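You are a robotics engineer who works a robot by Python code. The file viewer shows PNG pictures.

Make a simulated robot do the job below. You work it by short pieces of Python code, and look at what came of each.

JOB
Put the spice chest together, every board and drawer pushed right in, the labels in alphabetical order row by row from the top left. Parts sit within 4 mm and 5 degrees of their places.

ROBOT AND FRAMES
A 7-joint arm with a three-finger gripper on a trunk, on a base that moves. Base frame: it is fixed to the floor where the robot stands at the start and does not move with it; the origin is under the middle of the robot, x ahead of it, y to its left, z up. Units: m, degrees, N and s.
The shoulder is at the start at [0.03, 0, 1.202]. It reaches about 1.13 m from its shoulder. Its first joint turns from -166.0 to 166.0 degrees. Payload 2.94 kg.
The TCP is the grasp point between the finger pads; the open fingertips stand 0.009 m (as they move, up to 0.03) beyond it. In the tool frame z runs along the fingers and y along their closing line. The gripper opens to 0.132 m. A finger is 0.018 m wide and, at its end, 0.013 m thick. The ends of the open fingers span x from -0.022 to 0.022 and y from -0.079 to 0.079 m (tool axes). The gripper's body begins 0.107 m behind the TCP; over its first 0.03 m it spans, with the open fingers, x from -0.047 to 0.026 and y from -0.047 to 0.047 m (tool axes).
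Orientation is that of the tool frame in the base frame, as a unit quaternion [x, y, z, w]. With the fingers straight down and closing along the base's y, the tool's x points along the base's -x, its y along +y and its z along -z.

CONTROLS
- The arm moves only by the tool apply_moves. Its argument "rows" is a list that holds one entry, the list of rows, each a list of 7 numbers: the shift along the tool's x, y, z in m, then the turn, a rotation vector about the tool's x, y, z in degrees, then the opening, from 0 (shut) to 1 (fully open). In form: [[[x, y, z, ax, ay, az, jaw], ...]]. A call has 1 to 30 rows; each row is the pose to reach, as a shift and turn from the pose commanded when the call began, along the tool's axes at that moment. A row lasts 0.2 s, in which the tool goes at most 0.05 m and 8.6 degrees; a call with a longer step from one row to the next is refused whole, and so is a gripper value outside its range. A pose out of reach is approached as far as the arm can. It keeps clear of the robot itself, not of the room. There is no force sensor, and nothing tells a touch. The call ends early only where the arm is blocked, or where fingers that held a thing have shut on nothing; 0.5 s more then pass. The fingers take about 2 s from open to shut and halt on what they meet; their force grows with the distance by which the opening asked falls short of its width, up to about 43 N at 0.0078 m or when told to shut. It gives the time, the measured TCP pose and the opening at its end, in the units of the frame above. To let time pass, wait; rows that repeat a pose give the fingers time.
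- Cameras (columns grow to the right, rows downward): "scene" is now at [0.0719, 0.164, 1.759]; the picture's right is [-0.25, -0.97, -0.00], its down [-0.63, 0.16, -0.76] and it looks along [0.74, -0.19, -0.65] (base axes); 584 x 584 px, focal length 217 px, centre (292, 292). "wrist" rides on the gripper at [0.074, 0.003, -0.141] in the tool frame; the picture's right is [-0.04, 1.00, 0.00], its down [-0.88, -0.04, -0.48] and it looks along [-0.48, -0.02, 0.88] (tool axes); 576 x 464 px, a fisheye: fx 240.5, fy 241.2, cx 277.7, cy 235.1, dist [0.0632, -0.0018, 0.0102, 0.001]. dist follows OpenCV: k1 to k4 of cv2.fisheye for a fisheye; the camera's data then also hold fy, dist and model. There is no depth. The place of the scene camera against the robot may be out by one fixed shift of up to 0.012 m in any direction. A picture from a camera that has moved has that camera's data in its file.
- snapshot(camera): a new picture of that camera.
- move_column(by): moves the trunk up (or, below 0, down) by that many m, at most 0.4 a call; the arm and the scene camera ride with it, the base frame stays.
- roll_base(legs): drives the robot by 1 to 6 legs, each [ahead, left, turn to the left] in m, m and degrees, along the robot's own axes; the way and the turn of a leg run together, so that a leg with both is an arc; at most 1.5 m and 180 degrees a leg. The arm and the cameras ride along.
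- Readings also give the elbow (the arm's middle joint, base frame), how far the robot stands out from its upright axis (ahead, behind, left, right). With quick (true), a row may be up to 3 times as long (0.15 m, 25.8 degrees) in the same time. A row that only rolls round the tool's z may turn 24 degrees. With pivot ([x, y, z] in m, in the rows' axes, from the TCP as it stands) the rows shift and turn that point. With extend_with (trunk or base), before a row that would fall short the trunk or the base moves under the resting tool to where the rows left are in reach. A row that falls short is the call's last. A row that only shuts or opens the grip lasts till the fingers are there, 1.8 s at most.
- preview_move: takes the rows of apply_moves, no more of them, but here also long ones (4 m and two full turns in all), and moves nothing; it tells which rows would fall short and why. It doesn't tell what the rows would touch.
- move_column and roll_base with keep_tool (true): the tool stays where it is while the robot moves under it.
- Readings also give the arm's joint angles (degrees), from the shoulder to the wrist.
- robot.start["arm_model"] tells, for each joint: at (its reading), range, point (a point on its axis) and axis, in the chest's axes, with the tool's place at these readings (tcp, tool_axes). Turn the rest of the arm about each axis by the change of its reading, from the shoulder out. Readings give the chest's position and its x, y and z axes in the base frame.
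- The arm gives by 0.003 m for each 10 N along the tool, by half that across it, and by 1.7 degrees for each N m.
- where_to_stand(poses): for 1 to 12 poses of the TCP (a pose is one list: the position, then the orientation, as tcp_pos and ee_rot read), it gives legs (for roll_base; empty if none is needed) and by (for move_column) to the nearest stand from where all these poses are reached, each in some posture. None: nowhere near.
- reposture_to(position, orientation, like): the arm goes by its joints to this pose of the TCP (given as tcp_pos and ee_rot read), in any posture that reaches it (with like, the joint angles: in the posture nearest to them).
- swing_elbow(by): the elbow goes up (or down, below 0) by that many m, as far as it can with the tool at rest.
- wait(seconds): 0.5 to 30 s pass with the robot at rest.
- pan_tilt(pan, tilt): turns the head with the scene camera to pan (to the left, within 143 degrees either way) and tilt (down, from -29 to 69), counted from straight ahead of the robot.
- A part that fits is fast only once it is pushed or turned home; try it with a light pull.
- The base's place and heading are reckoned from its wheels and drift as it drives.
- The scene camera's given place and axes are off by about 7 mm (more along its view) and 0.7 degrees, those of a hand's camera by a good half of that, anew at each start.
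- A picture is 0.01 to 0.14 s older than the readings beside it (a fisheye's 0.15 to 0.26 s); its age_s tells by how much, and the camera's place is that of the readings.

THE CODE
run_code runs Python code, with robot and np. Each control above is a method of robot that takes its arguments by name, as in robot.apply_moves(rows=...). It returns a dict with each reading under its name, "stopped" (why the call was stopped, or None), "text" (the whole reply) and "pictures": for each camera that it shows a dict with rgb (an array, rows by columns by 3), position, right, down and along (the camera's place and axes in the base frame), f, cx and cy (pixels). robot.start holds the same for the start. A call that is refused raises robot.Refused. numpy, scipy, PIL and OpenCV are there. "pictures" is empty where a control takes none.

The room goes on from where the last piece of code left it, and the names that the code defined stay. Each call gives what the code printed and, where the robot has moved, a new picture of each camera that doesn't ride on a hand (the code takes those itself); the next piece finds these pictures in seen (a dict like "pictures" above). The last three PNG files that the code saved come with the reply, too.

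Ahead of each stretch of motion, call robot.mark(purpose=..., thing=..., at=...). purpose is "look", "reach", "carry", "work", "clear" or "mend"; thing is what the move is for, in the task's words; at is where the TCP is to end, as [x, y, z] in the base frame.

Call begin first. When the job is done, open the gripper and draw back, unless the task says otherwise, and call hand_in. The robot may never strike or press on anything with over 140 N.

Request:
begin()

```text
The code runs in /workdir/runs/start0.
time: 0.0
tcp_pos: [0.4001, -0.2955, 1.2098]
ee_rot: [0.0, 1.0, -0.001, -0.001]
width: 0.1321
joint angles: [38.7, -6.3, 23.9, 98.7, 0.1, 63.6, -38.8]
elbow: [0.0963, -0.05, 1.6256]
trunk travel left (down, up): [-0.266, 0.274]
robot x, y, heading: [-0.0014, -0.0, -0.2]
stands out: [0.464, 0.27, 0.273, 0.384]
chest position: [0.0023, -0.0006, 1.2025]
chest axes: [[1.0, 0.0, -0.0027], [0.0, 1.0, 0.0008], [0.0027, -0.0008, 1.0]]
head pan, tilt: [-14.2, 40.4]
at 0 s; pictures: scene
```

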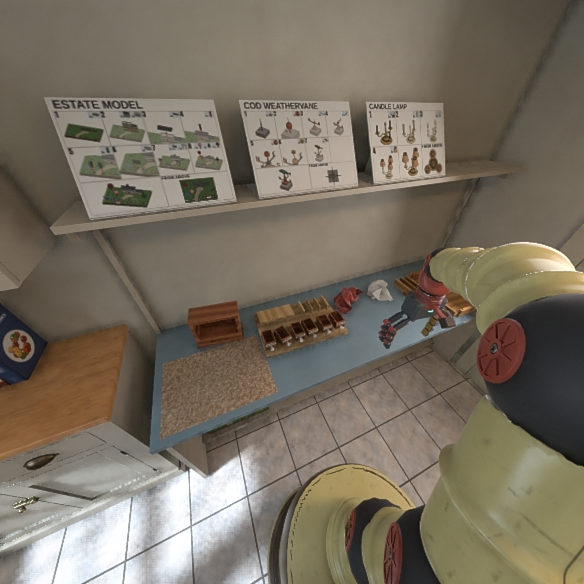

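```python
from PIL import Image
import cv2, json
print(robot.start.keys())
print(robot.start['arm_model'])
p=robot.start['pictures']['scene']
print({k:v for k,v in p.items() if k!='rgb'})
def crop(p,box,s=5,name='c.png'):
    im=Image.fromarray(p['rgb'] if isinstance(p,dict) else p).crop(box)
    im=im.resize((im.width*s,im.height*s),Image.BICUBIC); im.save(name)
crop(p,(150,260,400,440),5,'c1.png')
r=robot.snapshot(camera='wrist')
w=r['pictures']['wrist']
print({k:v for k,v in w.items() if k!='rgb'})
crop(w,(0,0,576,464),2,'w.png')
print(r['text'])
```

```text
dict_keys(['stopped', 'text', 'time', 'tcp_pos', 'ee_rot', 'width', 'joint angles', 'elbow', 'trunk travel left (down, up)', 'robot x, y, heading', 'stands out', 'chest position', 'chest axes', 'head pan, tilt', 'pictures', 'arm_model'])
{'at': [38.73, -6.27, 23.93, 98.71, 0.06, 63.55, -38.76], 'range': [[-164.0, 164.0], [-84.0, 118.0], [-26.0, 95.0], [2.0, 147.0], [-164.0, 164.0], [-115.0, 115.0], [-172.0, 172.0]], 'point': [[0.0272, 0.0008, -0.1769], [0.0267, 0.001, 0.0011], [0.0071, 0.0164, 0.2233], [0.0904, -0.0506, 0.4241], [0.1972, -0.1363, 0.403], [0.3937, -0.2937, 0.279], [0.394, -0.2937, 0.209]], 'axis': [[0.0027, -0.0008, -1.0], [0.6256, 0.7801, 0.0011], [0.6256, 0.7801, 0.0011], [0.6256, 0.7801, 0.0011], [0.7002, -0.5609, -0.4418], [0.626, 0.7799, 0.002], [0.0044, -0.0009, -1.0]], 'slides': [False, False, False, False, False, False, False], 'tcp': [0.3949, -0.2939, 0.011], 'tool_axes': [[-1.0, 0.0, -0.0044], [0.0, 1.0, -0.0009], [0.0044, -0.0009, -1.0]]}
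{'position': array([0.0719, 0.164 , 1.759 ]), 'right': array([-2.451e-01, -9.695e-01, -1.000e-04]), 'down': array([-0.6299,  0.1594, -0.7601]), 'along': array([ 0.7369, -0.1862, -0.6498]), 'f': 216.7, 'cx': 292.0, 'cy': 292.0, 'age_s': 0.079}
{'position': array([ 0.3273, -0.2929,  1.3488]), 'right': array([0.0439, 0.9991, 0.0012]), 'down': array([ 0.8792, -0.0392,  0.4749]), 'along': array([ 0.4745, -0.0198, -0.88  ]), 'f': 240.5, 'cx': 277.7, 'cy': 235.1, 'fy': 241.2, 'dist': array([ 0.0632, -0.0018,  0.0102,  0.001 ]), 'model': 'fisheye', 'age_s': 0.21}
taken
at 0 s; pictures: c1.png, w.png
```

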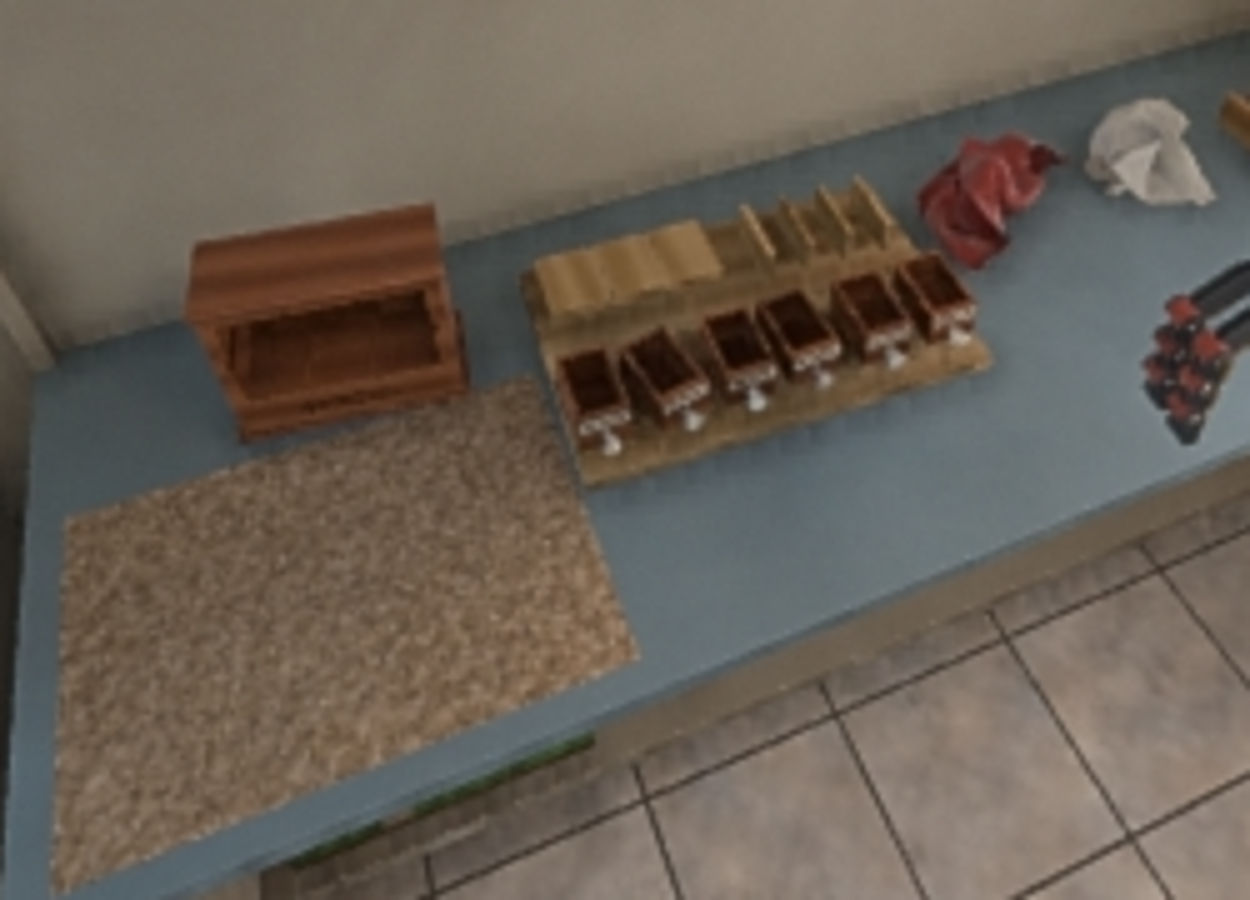

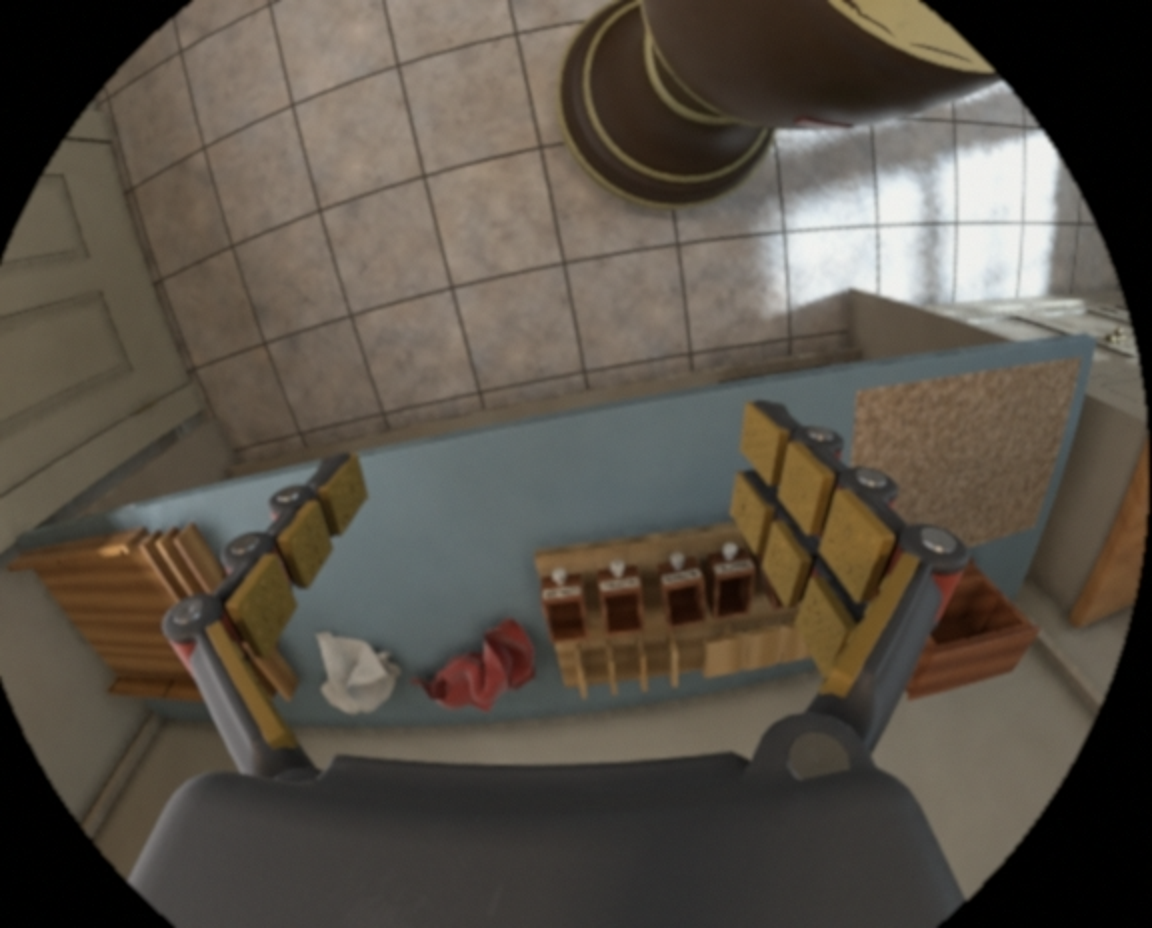

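```python
from scipy.spatial.transform import Rotation as R
from scipy.optimize import least_squares
np.set_printoptions(precision=4,suppress=True,linewidth=150)
def ray(p,u,v):
    if p.get('model')=='fisheye':
        x=(u-p['cx'])/p['f']; y=(v-p['cy'])/p['fy']; rd=np.hypot(x,y); k=p['dist']; t=rd
        for _ in range(20):
            t-= (t*(1+k[0]*t**2+k[1]*t**4+k[2]*t**6+k[3]*t**8)-rd)/(1+3*k[0]*t**2+5*k[1]*t**4+7*k[2]*t**6+9*k[3]*t**8)
        d=np.array([np.sin(t)*x/max(rd,1e-9),np.sin(t)*y/max(rd,1e-9),np.cos(t)])
    else:
        d=np.array([(u-p['cx'])/p['f'],(v-p['cy'])/p['f'],1.]); d/=np.linalg.norm(d)
    return d[0]*np.array(p['right'])+d[1]*np.array(p['down'])+d[2]*np.array(p['along'])
def proj(p,X):
    X=np.asarray(X,float); D=X-np.array(p['position'])
    x=D@np.array(p['right']); y=D@np.array(p['down']); z=D@np.array(p['along'])
    if p.get('model')=='fisheye':
        r=np.hypot(x,y)+1e-12; t=np.arctan2(r,z); k=p['dist']
        td=t*(1+k[0]*t**2+k[1]*t**4+k[2]*t**6+k[3]*t**8)
        return np.stack([p['cx']+p['f']*td*x/r,p['cy']+p['fy']*td*y/r],-1)
    return np.stack([p['cx']+p['f']*x/z,p['cy']+p['f']*y/z],-1)
def onz(p,u,v,z):
    d=ray(p,u,v); o=np.array(p['position']); return o+d*(z-o[2])/d[2]
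def tri(obs):
    A=np.zeros((3,3)); b=np.zeros(3)
    for p,u,v in obs:
        d=ray(p,u,v); M=np.eye(3)-np.outer(d,d); A+=M; b+=M@np.array(p['position'])
    X=np.linalg.solve(A,b)
    return X,[np.round(proj(p,X)-[u,v],1) for p,u,v in obs]
s0=p; w0=w
def S(u,v): return (s0,150+u/5-.4,260+v/5-.4)
def W(u,v): return (w0,u/2-.25,v/2-.25)
for n,a,b in [('cork nr',(638,657),(855,393)),('cork nl',(52,893),(1078,360)),('cork fl',(67,520),(1037,528)),('tray nr',(993,362),(535,551)),('knob6',(958,337),(559,575)),('knob5',(895,358),(617,568)),('knob4',(823,380),(677,560)),('knob3',(757,401),(730,550)),('chest top fl',(186,318),(1035,630)),('chest top bl',(194,243),(1012,672)),('div4 back',(858,177),(585,695))]:
    print(n,*tri([S(*a),W(*b)]))
crop(s0,(380,240,500,340),8,'c1.png')
crop(w0,(250,250,420,360),7,'c2.png')
crop(s0,(30,80,460,230),3,'c3.png')
```

```text
cork nr [0.5332 0.1173 0.7725] [array([-0. , -0.1]), array([ 0. , -0.1])]
cork nl [0.4617 0.597  0.7758] [array([-0.1,  0.1]), array([-0. ,  0.1])]
cork fl [0.7937 0.638  0.7973] [array([-0.1, -0.2]), array([-0. , -0.3])]
tray nr [ 0.763  -0.3418  0.7827] [array([ 0. , -0.4]), array([ 0.2, -0.8])]
knob6 [ 0.7905 -0.3073  0.8057] [array([ 0. , -0.5]), array([ 0.2, -1. ])]
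knob5 [ 0.7746 -0.2233  0.8134] [array([-0. , -0.6]), array([ 0.2, -1.2])]
knob4 [ 0.7658 -0.136   0.813 ] [array([-0. , -0.7]), array([ 0.2, -1.3])]
knob3 [ 0.7542 -0.0578  0.8143] [array([-0. , -0.5]), array([ 0.1, -0.8])]
chest top fl [0.8577 0.479  0.9816] [array([-0. , -0.3]), array([ 0. , -0.5])]
chest top bl [0.9526 0.4788 0.9904] [array([ 0. , -0.4]), array([ 0. , -0.5])]
div4 back [ 1.035  -0.2724  0.8464] [array([ 0.1, -0.3]), array([ 0.3, -0.5])]
at 0 s; pictures: c1.png, c2.png, c3.png
```

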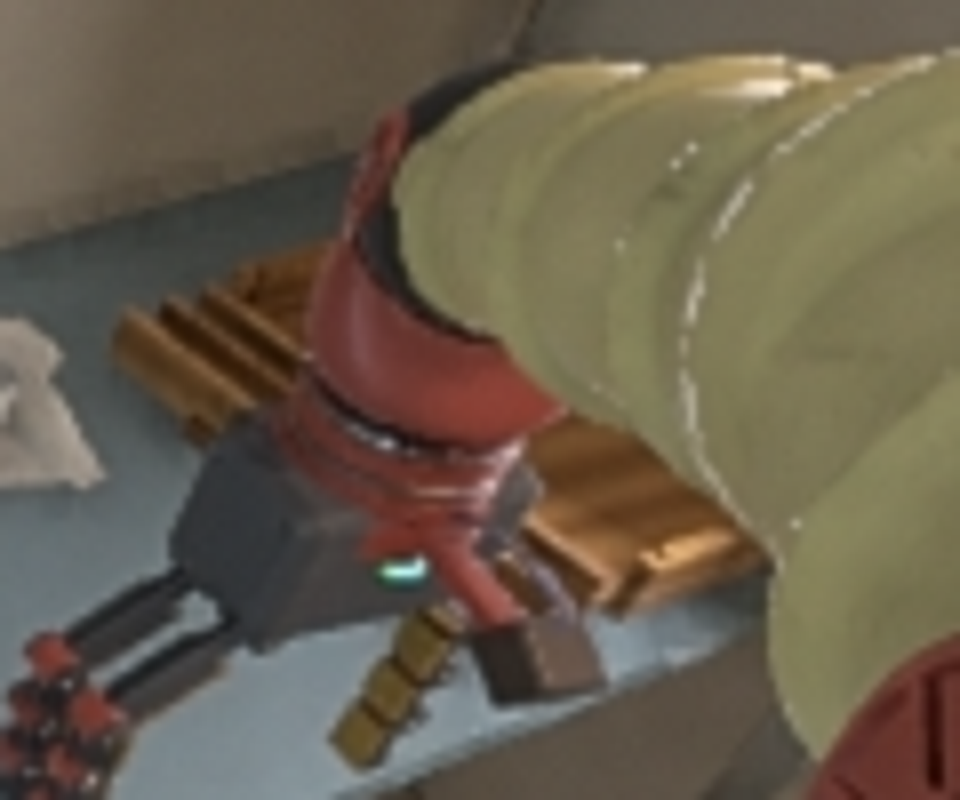

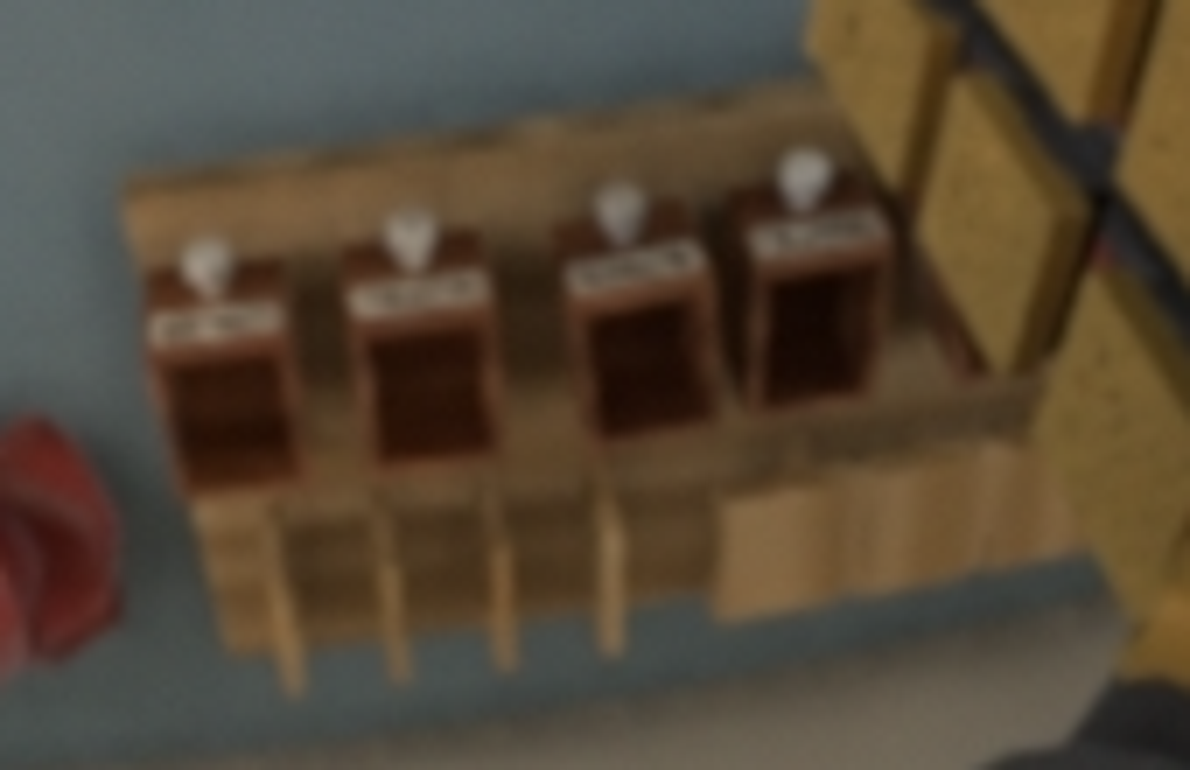

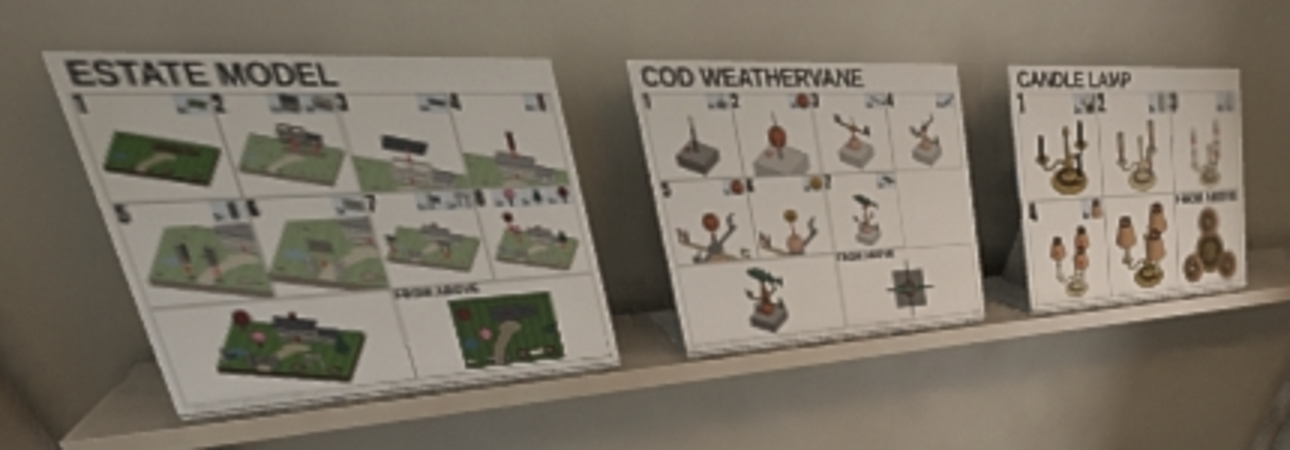

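```python
from scipy.spatial.transform import Slerp
from scipy.interpolate import CubicSpline, PchipInterpolator
AM=robot.start['arm_model']
def fk(q,chest=np.array([0.0023,-0.0006,1.2025])):
    Rm=np.eye(3); t=np.zeros(3); pts=[]
    for i in range(7):
        a=np.array(AM['axis'][i]); pt=np.array(AM['point'][i])
        pts.append(Rm@pt+t+chest)
        Ri=R.from_rotvec(a/np.linalg.norm(a)*np.radians(q[i]-AM['at'][i])).as_matrix()
        t=t+Rm@(pt-Ri@pt); Rm=Rm@Ri
    return Rm@np.array(AM['tcp'])+t+chest, Rm@np.array(AM['tool_axes']).T, np.array(pts)
def ori(yaw,tilt,roll=0):
    # tool z: heading yaw, pitched down by tilt; roll 0 = camera underneath
    return R.from_euler('z',yaw,degrees=True)*R.from_euler('y',tilt-90,degrees=True)*R.from_quat([0,1,0,0])*R.from_euler('z',roll,degrees=True)
class St: pass
st=St(); st.r=robot.start; st.p=np.array(robot.start['tcp_pos']); st.R=R.from_quat(robot.start['ee_rot']); st.jaw=1.0
def rows_of(poses):
    out=[]
    for P,Q,j in poses:
        out.append([float(x) for x in list(st.R.inv().apply(np.array(P)-st.p))+list((st.R.inv()*Q).as_rotvec(degrees=True))+[j]])
    return out
def plan(wps,v=0.04,w=7.5,blend=0.04,ease=True,hold=0):
    # wps: list of (pos,rot,jaw[,speed]); polyline with rounded corners, eased
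    P=[st.p]+[np.array(x[0],float) for x in wps]; Q=[st.R]+[x[1] for x in wps]; J=[st.jaw]+[x[2] for x in wps]
    V=[x[3] if len(x)>3 else v for x in wps]
    T=[0]
    for i in range(len(wps)):
        T.append(T[-1]+max(np.linalg.norm(P[i+1]-P[i])/V[i],np.degrees((Q[i].inv()*Q[i+1]).magnitude())/w,abs(J[i+1]-J[i])/0.1,0.3))
    T=np.array(T); P=np.array(P); sl=Slerp(T,R.concatenate(Q))
    n=int(np.ceil(T[-1]+(1.5 if ease else 0)))
    if ease and n>=4:
        sp=np.ones(n); sp[0]=0.5; sp[-1]=0.35; sp[-2]=0.75
    else: sp=np.ones(n)
    ts=np.clip(np.cumsum(sp)/sp.sum()*T[-1],0,T[-1]); out=[]
    for k,t in enumerate(ts):
        h=min(0.7,t,T[-1]-t) if blend else 0
        tt=np.linspace(t-h,t+h,7)
        pos=np.array([np.interp(tt,T,P[:,i]).mean() for i in range(3)])
        out.append((pos,sl(t),float(np.clip(np.interp(t,T,J),0,1))))
    return out+[out[-1]]*hold
def show(r):
    print('t',r['time'],'tcp',np.array(r['tcp_pos']),'err mm',np.round((np.array(r['tcp_pos'])-st.p)*1000,1),'rot err',np.round((R.from_quat(r['ee_rot'])*st.R.inv()).as_rotvec(degrees=True),2),'w',r['width'],'q',r['joint angles'],'chest z',r['chest position'][2],'stopped',r['stopped'])
def run(poses):
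    for i in range(0,len(poses),30):
        ch=poses[i:i+30]
        r=robot.apply_moves(rows=[rows_of(ch)])
        st.r=r; st.p=np.array(ch[-1][0]); st.R=ch[-1][1]; st.jaw=ch[-1][2]
        show(r)
        if r['stopped']:
            print(r['text']); st.p=np.array(r['tcp_pos']); st.R=R.from_quat(r['ee_rot']); break
    return r
def go(wps,**k): return run(plan(wps,**k))
def prev(wps,**k):
    ps=plan(wps,**k)
    if len(ps)>30: ps=[ps[int(i)] for i in np.linspace(0,len(ps)-1,30)]
    r=robot.preview_move(rows=[rows_of(ps)]); print(len(ps),r['text']); return r
pics={}
def snap(name,cam='wrist',n=4):
    rs=[robot.snapshot(camera=cam)['pictures'][cam] for _ in range(n)]
    p=dict(rs[-1]); p['rgb']=np.mean([x['rgb'].astype(float) for x in rs[min(1,n-1):]],0).round().astype(np.uint8)
    p['tcp']=np.array(st.r['tcp_pos']); p['rot']=R.from_quat(st.r['ee_rot']); pics[name]=p; return p
for n,uv,z in [('shelf nl',(551,316),.84),('shelf nr',(724,272),.84),('shelf fr',(695,220),.84),('shelf fl',(535,260),.84),('tray nl',(584,487),.783),('tray fl',(520,272),.783),('chest bl',(241,443),.778),('chest br',(468,394),.778)]:
    print(n,onz(*S(*uv),z))
print(tri([S(724,272),(w0,250+722/7-.43,250+497/7-.43)]),tri([S(695,220),(w0,250+718/7-.43,250+622/7-.43)]))
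print(tri([S(743,205),(w0,250+612/7-.43,250+657/7-.43)]),tri([S(773,255),(w0,250+612/7-.43,250+530/7-.43)]))
prev([((0.76,-0.10,0.98),ori(8,60),1)])
```

```text
shelf nl [0.9011 0.1404 0.84  ]
shelf nr [ 0.9192 -0.0645  0.84  ]
shelf fr [ 1.0129 -0.0522  0.84  ]
shelf fl [0.9927 0.1469 0.84  ]
tray nl [0.7134 0.1375 0.783 ]
tray fl [1.0337 0.1664 0.783 ]
chest bl [0.8597 0.4844 0.778 ]
chest br [0.8654 0.244  0.778 ]
(array([ 0.9383, -0.07  ,  0.8236]), [array([ 0.1, -0.5]), array([ 0.2, -0.9])]) (array([ 1.0324, -0.0575,  0.826 ]), [array([ 0.1, -0.6]), array([ 0.3, -1. ])])
(array([ 1.0238, -0.1173,  0.8467]), [array([ 0.2, -0.7]), array([ 0.4, -1.3])]) (array([ 0.9317, -0.1282,  0.8439]), [array([ 0.1, -0.4]), array([ 0.2, -0.8])])
14 every row is in reach
at 0 s; pictures: scene
```

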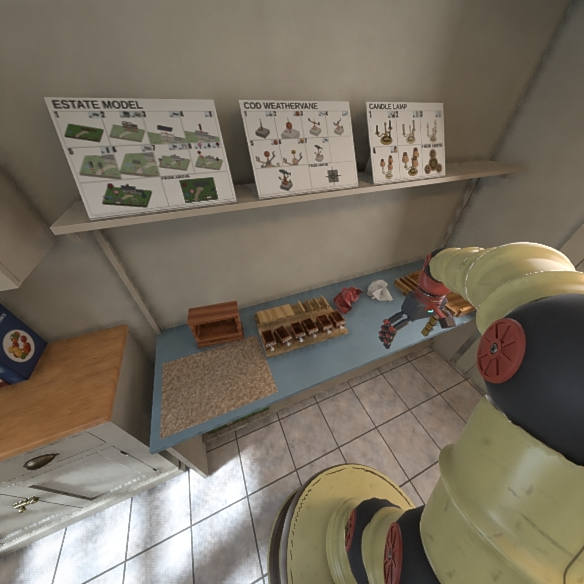

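```python
robot.mark(purpose='look',thing='drawer labels and boards on the tray',at=[0.77,-0.07,0.96])
go([((0.77,-0.07,0.96),ori(8,45),1)])
a=snap('a'); 
def view(p,box=None,s=2,name='v.png',rot=180,gam=1.0):
    im=p['rgb']
    if gam!=1: im=(255*(im/255.)**gam).astype(np.uint8)
    im=Image.fromarray(im)
    if box: im=im.crop(box)
    im=im.resize((im.width*s,im.height*s),Image.BICUBIC)
    if rot: im=im.rotate(rot,expand=True)
    im.save(name)
view(a,None,2,'v.png'); view(a,(40,50,520,260),4,'v2.png')
```

```text
t 4.2 tcp [ 0.7727 -0.0688  0.9622] err mm [2.7 1.2 2.2] rot err [-0.12 -0.27  0.13] w 0.1321 q [9.9, 0.4, 83.7, 49.3, 78.6, 12.8, -91.2] chest z 1.2003 stopped None
at 4 s; pictures: scene, v.png, v2.png
```

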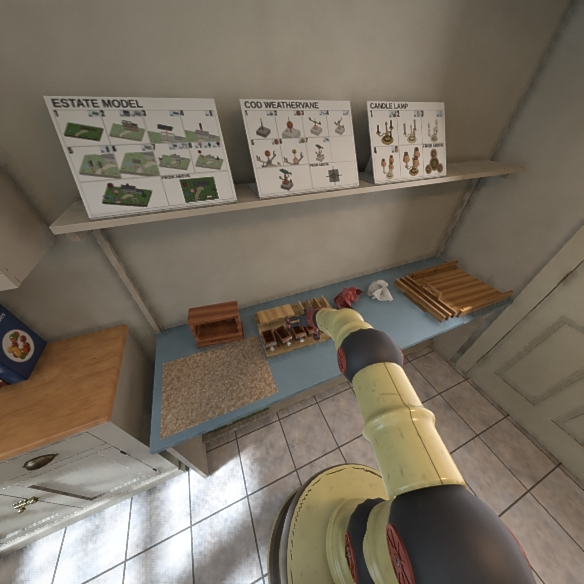

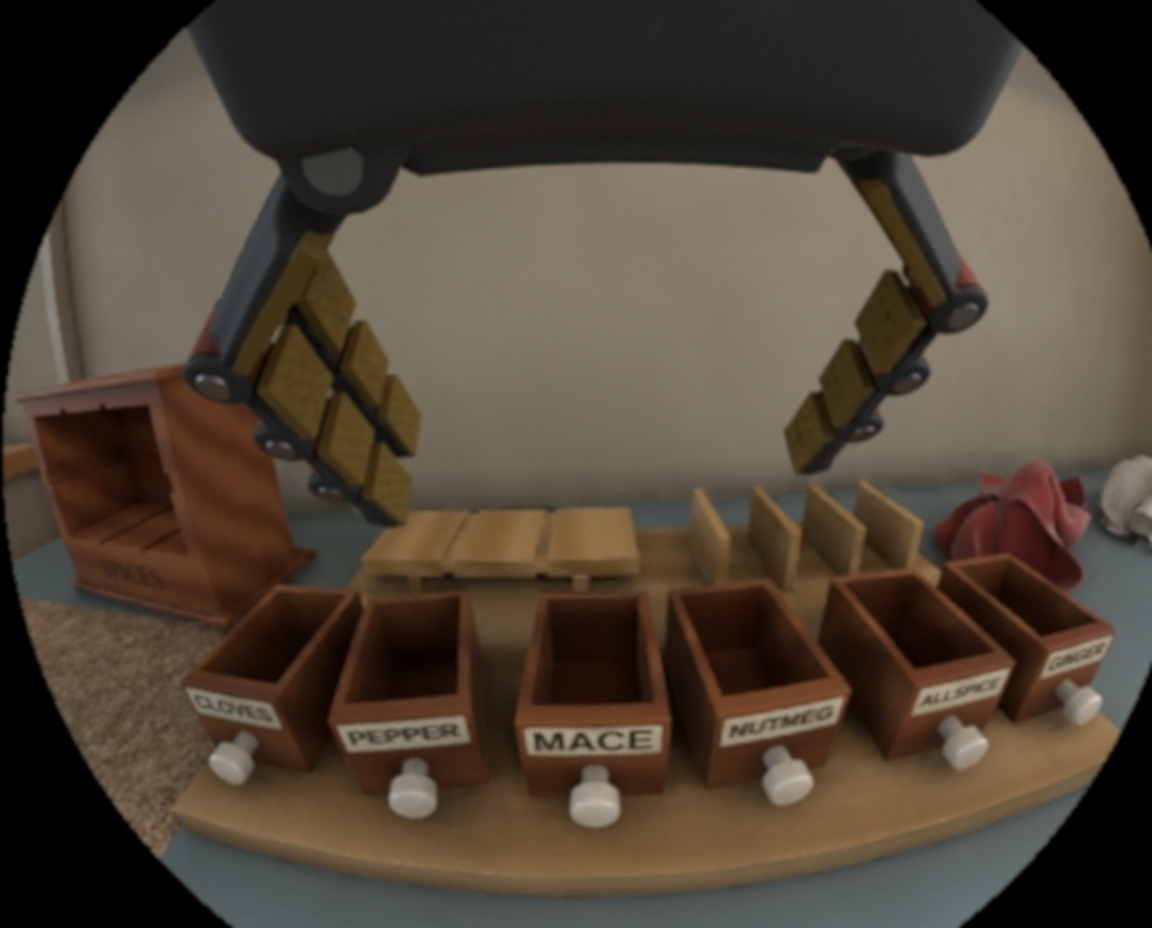

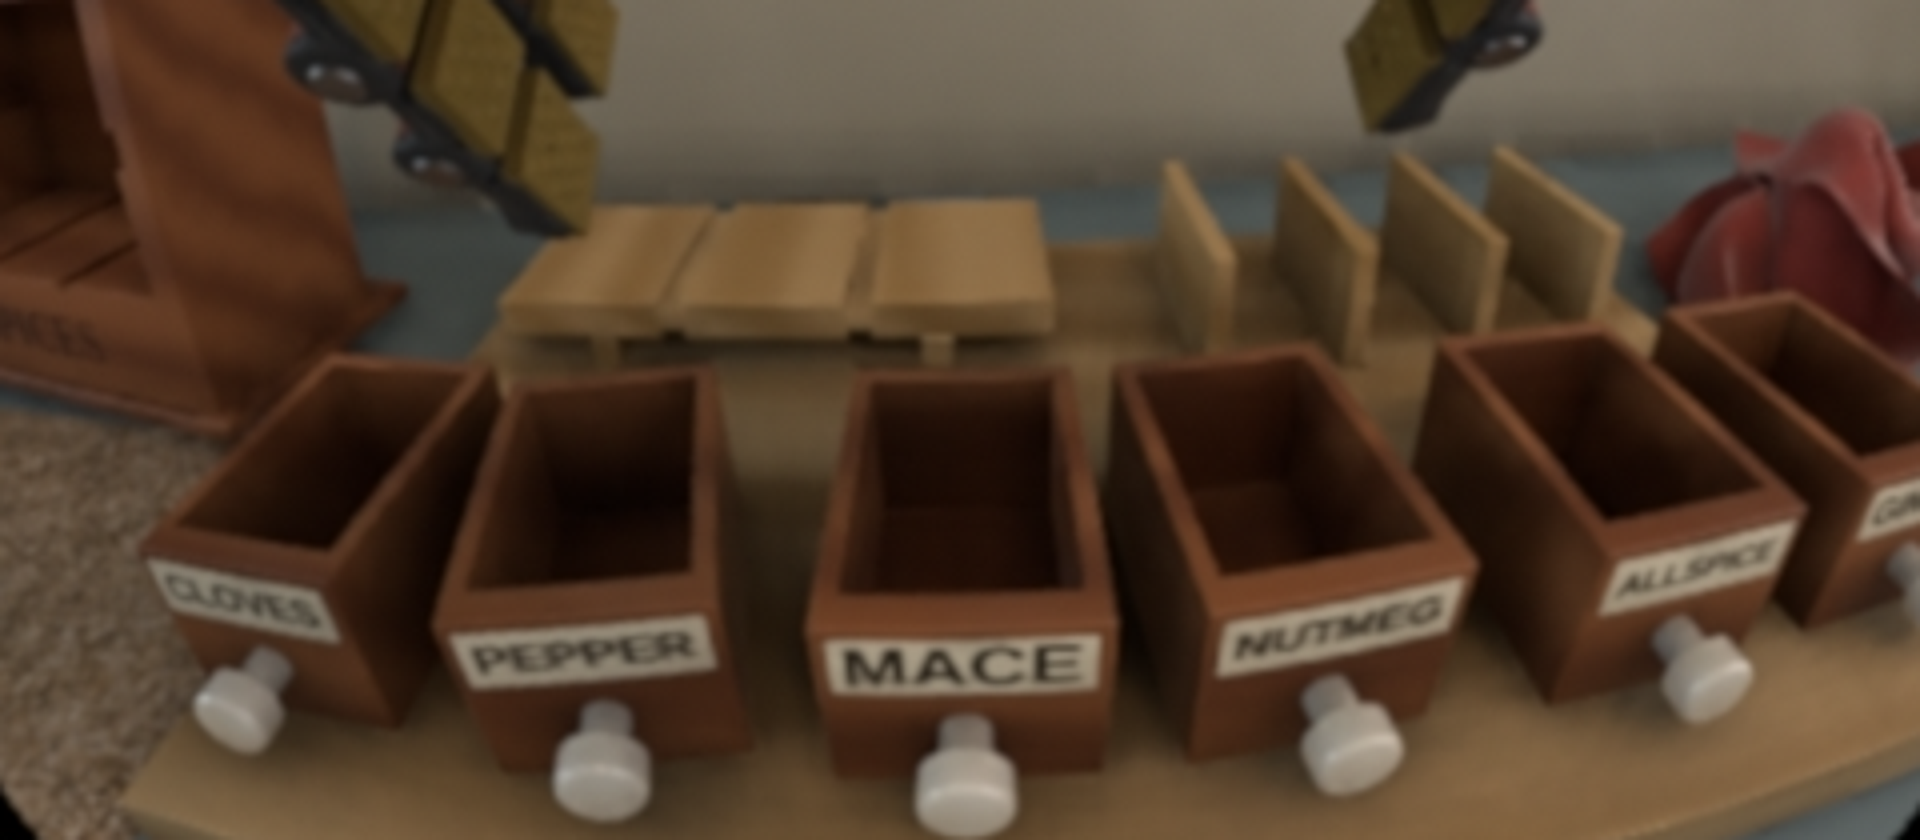

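```python
def vcam(p,target,fov,W=1200,H=800,up=(0,0,1)):
    o=np.array(p['position']); al=np.array(target,float)-o; al/=np.linalg.norm(al)
    rt=np.cross(al,up); rt/=np.linalg.norm(rt); dn=np.cross(al,rt)
    f=W/2/np.tan(np.radians(fov/2))
    u,v=np.meshgrid(np.arange(W),np.arange(H))
    X=o+al+((u-W/2)/f)[...,None]*rt+((v-H/2)/f)[...,None]*dn
    m=proj(p,X).astype(np.float32)
    im=cv2.remap(p['rgb'],m[...,0],m[...,1],cv2.INTER_CUBIC)
    return dict(rgb=im,position=o,right=rt,down=dn,along=al,f=f,cx=W/2,cy=H/2,src=p)
def save(vc,name,gam=0.75,segs=None,grid=True,sharp=0.8):
    im=vc['rgb'].astype(np.float32)
    if sharp:
        sg=max(1.0,vc['f']/vc['src']['f']*1.2); im=np.clip(im+sharp*(im-cv2.GaussianBlur(im,(0,0),sg)),0,255)
    im=np.ascontiguousarray((255*(im/255.)**gam).astype(np.uint8))
    H,W=im.shape[:2]
    if grid:
        for x in range(0,W,100):
            cv2.putText(im,str(x),(x+2,12),0,0.4,(255,255,0),1)
            for y in range(0,H,100): cv2.circle(im,(x,y),1,(0,255,255),-1)
        for y in range(100,H,100): cv2.putText(im,str(y),(2,y-2),0,0.4,(255,255,0),1)
    for sgm in segs or []:
        A,B=proj(vc,np.array(sgm[:2])); col=sgm[2] if len(sgm)>2 else (0,255,0)
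        cv2.line(im,tuple(int(x*16) for x in A),tuple(int(x*16) for x in B),col,1,cv2.LINE_AA,4)
    Image.fromarray(im).save(name)
va1=vcam(a,(0.96,0.04,0.82),45); save(va1,'v1.png')
va2=vcam(a,(0.97,-0.2,0.82),40); save(va2,'v2.png')
va3=vcam(a,(0.90,0.31,0.88),45,1200,1000); save(va3,'v3.png',0.6)
print(a['position'])
```

```text
[ 0.6204 -0.0875  1.0086]
at 4 s; pictures: v1.png, v2.png, v3.png
```

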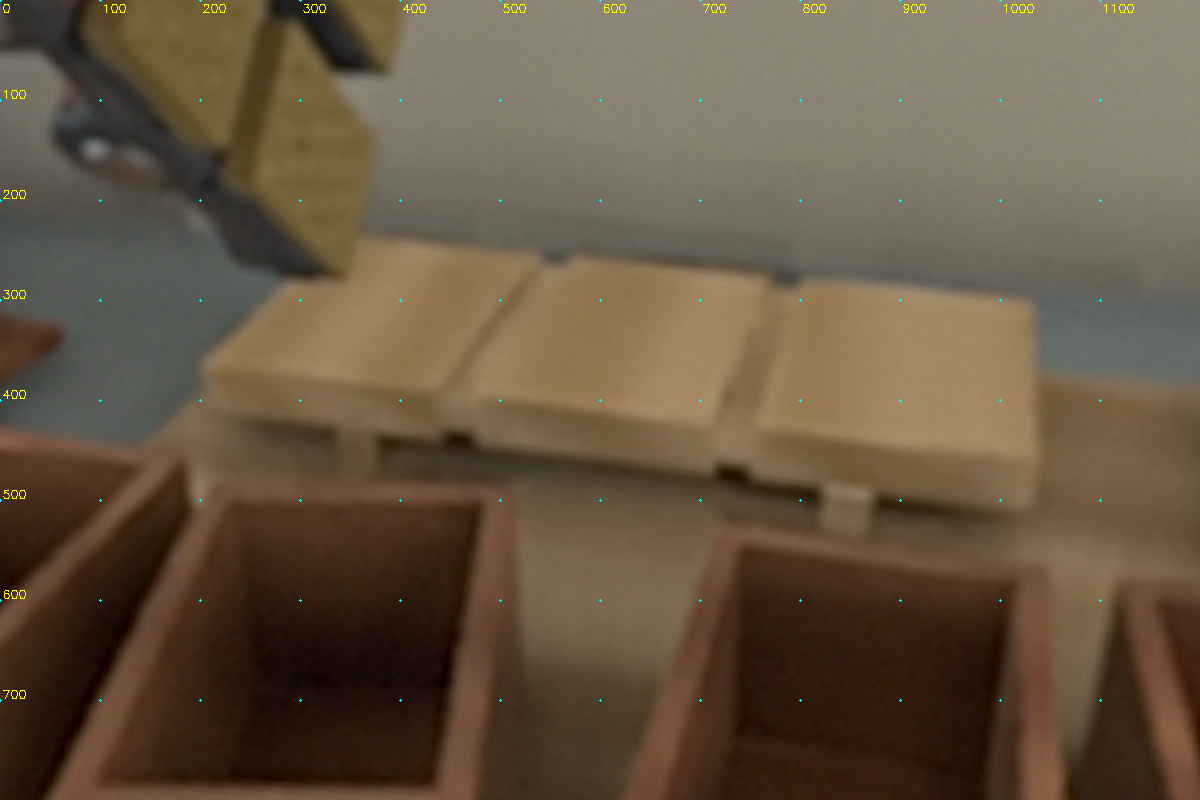

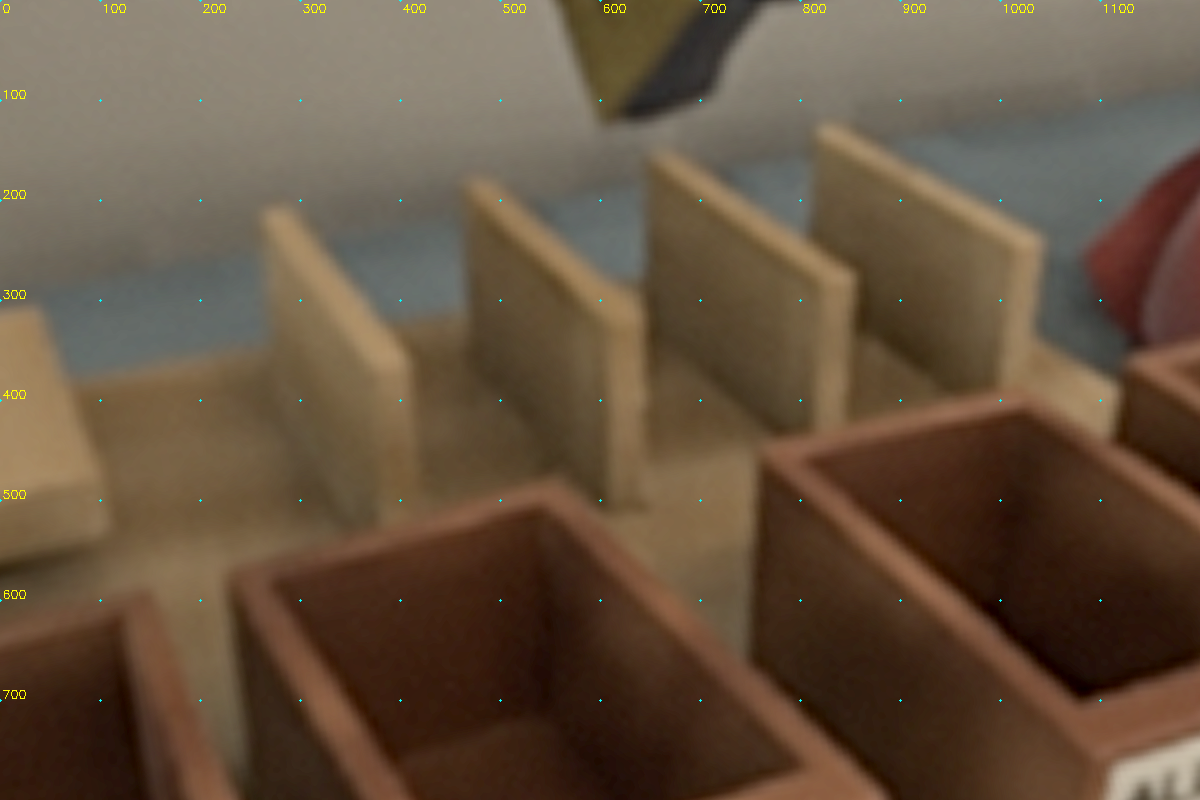

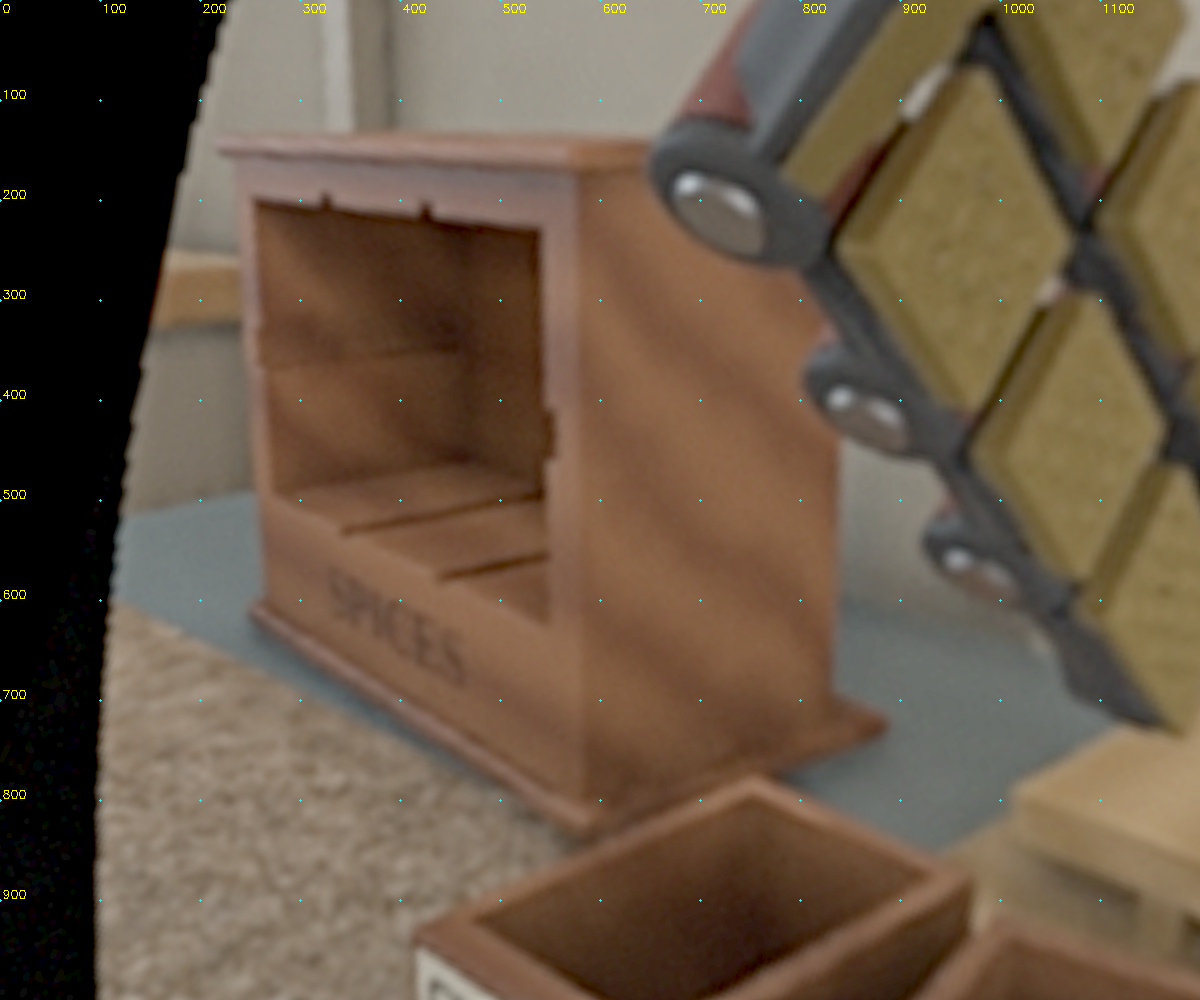

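```python
def W7(u,v): return (w0,250+u/7-.43,250+v/7-.43)
def A2(u,v): return (a,575.25-u/2,463.25-v/2)
def A4(u,v): return (a,519.4-u/4,259.4-v/4)
L={'shelf nr':[(va1,1036,460),W7(722,497),S(724,272)],'shelf fr':[(va1,1032,302),W7(718,622),S(695,220)],
'shelf nl':[(va1,205,366),S(551,316)],
'd1 far':[(va2,278,208),W7(612,657),S(743,205)],'d1 near':[(va2,392,366),W7(612,530),S(773,255)],
'd4 far':[(va2,828,125),W7(292,695),S(858,177)],'d2 far':[(va2,479,178),W7(507,670)],'d2 near':[(va2,624,320),W7(502,540)],
'tray nl':[A4(125,803),S(584,487)],'tray nr':[A2(1120,735),W7(122,190),S(993,362)],
'mace knob':[A4(966,790),W7(803,175),S(757,401)],'nut knob':[A4(1353,748),W7(622,207)],'all knob':[A4(1706,680),W7(411,233)],
'mace ftr':[A4(1118,622),W7(752,265)],'mace ftl':[A4(808,630),W7(892,243)],'mace btr':[A4(1072,368),W7(750,415)],'mace btl':[A4(855,370),W7(878,397)],
'chest top fl':[(va3,220,140),S(186,318),W(1035,630)],'chest top fr':[(va3,575,143),S(444,272)],'chest bl':[(va3,250,620),S(241,443)],'chest br':[(va3,585,840),S(468,394)]}
for n,o in L.items(): print(n,*tri(o))
vw=vcam(w0,(0.92,-0.08,0.81),40); save(vw,'v1.png')
vs=vcam(s0,(0.92,0.1,0.81),38); save(vs,'v2.png')
```

```text
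shelf nr [ 0.93   -0.0737  0.835 ] [array([-29.4,  16.9]), array([0.3, 0.1]), array([ 1., -1.])]
shelf fr [ 1.0232 -0.0619  0.8364] [array([-28.2,  10.9]), array([ 0.2, -0.2]), array([ 1.1, -0.9])]
shelf nl [0.9114 0.1387 0.8331] [array([-8.3,  9.4]), array([ 0.1, -0.6])]
d1 far [ 1.0086 -0.1213  0.8614] [array([-30.8,  18.6]), array([ 0.6, -0.4]), array([ 1.5, -1. ])]
d1 near [ 0.9178 -0.1318  0.859 ] [array([-34.7,  22.1]), array([0.5, 0. ]), array([ 1.4, -0.7])]
d4 far [ 1.0131 -0.2726  0.8683] [array([-21.7,  10. ]), array([ 1.4, -0.5]), array([ 1.7, -0.7])]
d2 far [ 0.9986 -0.1772  0.872 ] [array([-2.5, -2.6]), array([-0.2, -0.2])]
d2 near [ 0.9059 -0.1851  0.8709] [array([3.1, 3.9]), array([0.2, 0.3])]
tray nl [0.6972 0.1376 0.8037] [array([-0.3,  2.2]), array([0.2, 0.4])]
tray nr [ 0.7443 -0.3347  0.8175] [array([ 2.2, -8. ]), array([2.1, 0. ]), array([ 1.4, -1.6])]
mace knob [ 0.754  -0.0615  0.8114] [array([6.2, 3.9]), array([-0.9, -1.2]), array([ 0.6, -0.2])]
nut knob [ 0.7411 -0.1448  0.8438] [array([-0.2,  1.8]), array([ 0. , -0.5])]
all knob [ 0.7485 -0.2277  0.8434] [array([0.1, 1.8]), array([ 0. , -0.6])]
mace ftr [ 0.7535 -0.0973  0.8685] [array([0.1, 2.3]), array([-0.1, -0.6])]
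mace ftl [ 0.7516 -0.0379  0.8635] [array([-0.3,  2.9]), array([-0.1, -0.8])]
mace btr [ 0.8342 -0.087   0.8729] [array([0.3, 0.4]), array([-0.1, -0.1])]
mace btl [ 0.8345 -0.0294  0.8694] [array([0.4, 0.3]), array([-0.1, -0.1])]
chest top fl [0.8393 0.4677 0.9964] [array([19.5,  9.2]), array([1.1, 0. ]), array([ 3.3, -0.8])]
chest top fr [0.8386 0.2362 1.0011] [array([-4.5,  3.5]), array([ 0.1, -0.3])]
chest bl [0.8365 0.476  0.8027] [array([ 4.6, -4.4]), array([0. , 0.5])]
chest br [0.8484 0.2426 0.7964] [array([ 3.8, -4. ]), array([-0. ,  0.3])]
at 4 s; pictures: v1.png, v2.png
```

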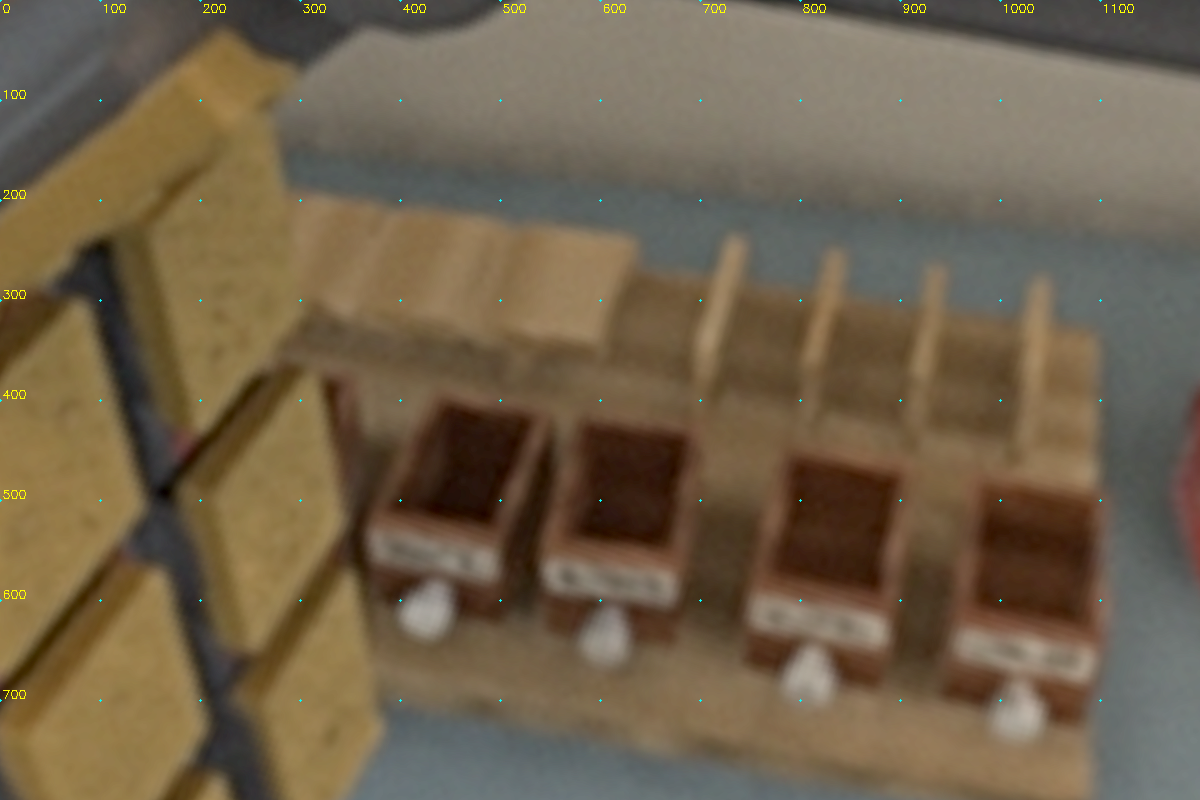

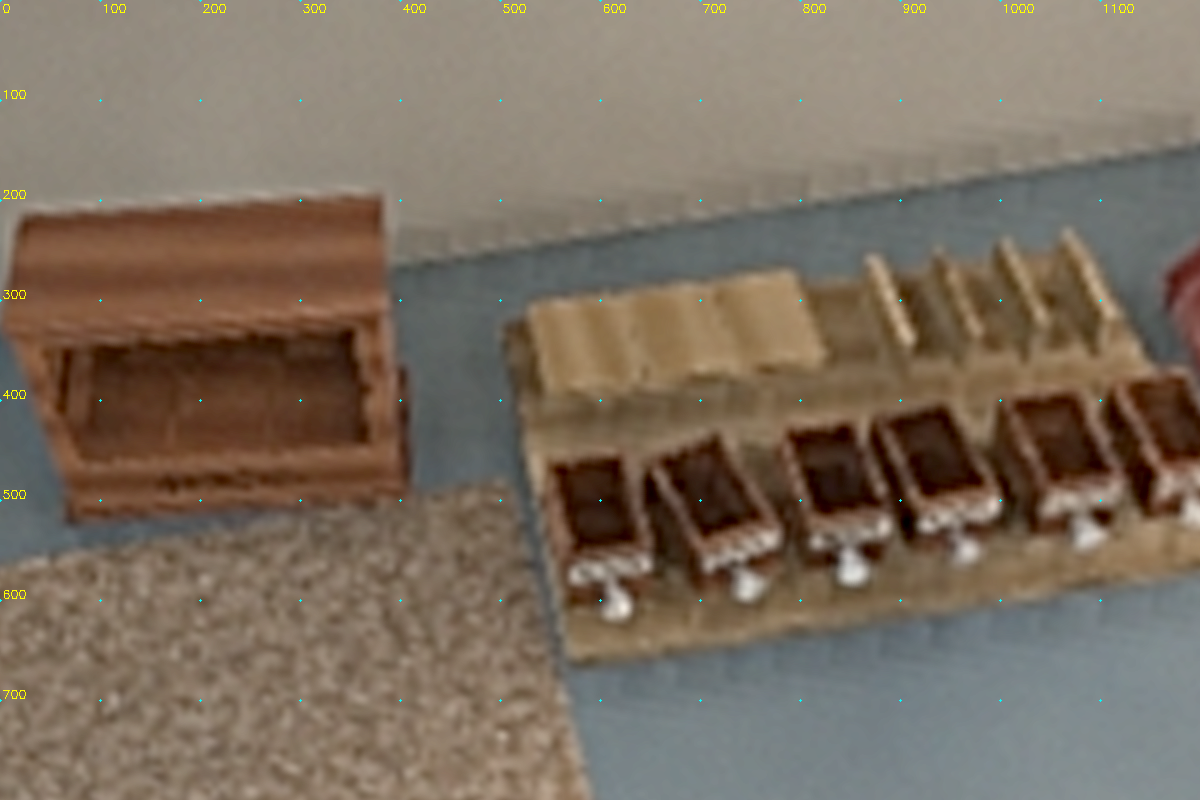

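```python
def toolcam(p):
    q=dict(p); Ri=p['rot'].inv()
    q['position']=Ri.apply(p['position']-p['tcp'])
    for k in('right','down','along'): q[k]=Ri.apply(p[k])
    return q
def onplane(p,u,v,n,d):
    r=ray(p,u,v); o=np.array(p['position']); n=np.array(n,float); return o+r*(d-o@n)/(r@n)
ta=toolcam(a); print({k:ta[k] for k in('position','right','down','along')})
for n,uv,x in [('L pin1',(212,384),.022),('L pin2',(278,445),.022),('L pin3',(325,490),.022),('L tip in',(404,525),.022),('L tip out',(370,520),.022),('L pin0',(332,172),.026),('R pin1',(962,314),.009),('R pin2',(907,382),.009),('R pin3',(865,432),.009),('R tip in',(796,473),.009),('R tip out',(828,467),.009),('R tip in far',(785,432),-.009),('L tip in far',(410,480),.004)]:
    print(n,onplane(ta,*A2(*uv)[1:],(1,0,0),x))
for z in (0.78,0.795):
    b1=onz(s0,161,331,z); b2=onz(s0,400,266,z); print(b1,b2)
    n=np.cross(b1-b2,[0,0,1]); n/=np.linalg.norm(n); c=onplane(s0,78,200,n,n@b1); print('wall shelf back',c,'front',onz(s0,51,228,c[2]),onz(s0,240,203,c[2]),onz(s0,524,167,c[2]))
vt=vcam(ta,(0,0,-0.03),90,1400,900,up=(-1,0,0)); save(vt,'v1.png')
```

```text
{'position': array([ 0.075 ,  0.0029, -0.1416]), 'right': array([-0.0429,  0.9991,  0.0009]), 'down': array([-0.8796, -0.0374, -0.4743]), 'along': array([-0.4738, -0.0211,  0.8804])}
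L pin1 [ 0.022   0.0768 -0.0793]
L pin2 [ 0.022   0.0756 -0.0546]
L pin3 [ 0.022   0.076  -0.0293]
L tip in [ 0.022   0.062  -0.0015]
L tip out [ 0.022   0.072  -0.0062]
L pin0 [ 0.026   0.0296 -0.1182]
R pin1 [ 0.009  -0.0821 -0.0794]
R pin2 [ 0.009  -0.0818 -0.0534]
R pin3 [ 0.009  -0.0819 -0.028 ]
R tip in [ 0.009  -0.0686 -0.0016]
R tip out [ 0.009  -0.0794 -0.005 ]
R tip in far [-0.009  -0.0699  0.0014]
L tip in far [0.004  0.0637 0.0025]
[1.0324 0.6974 0.78  ] [ 1.2816 -1.0426  0.78  ]
wall shelf back [1.0313 0.7055 1.5073] front [0.7796 0.6642 1.5073] [0.858  0.1498 1.5073] [ 1.0692 -1.4026  1.5073]
[1.0177 0.6893 0.795 ] [ 1.2631 -1.0241  0.795 ]
wall shelf back [1.0166 0.6972 1.5112] front [0.7688 0.6565 1.5112] [0.846  0.15   1.5112] [ 1.0539 -1.3786  1.5112]
at 4 s; pictures: v1.png
```

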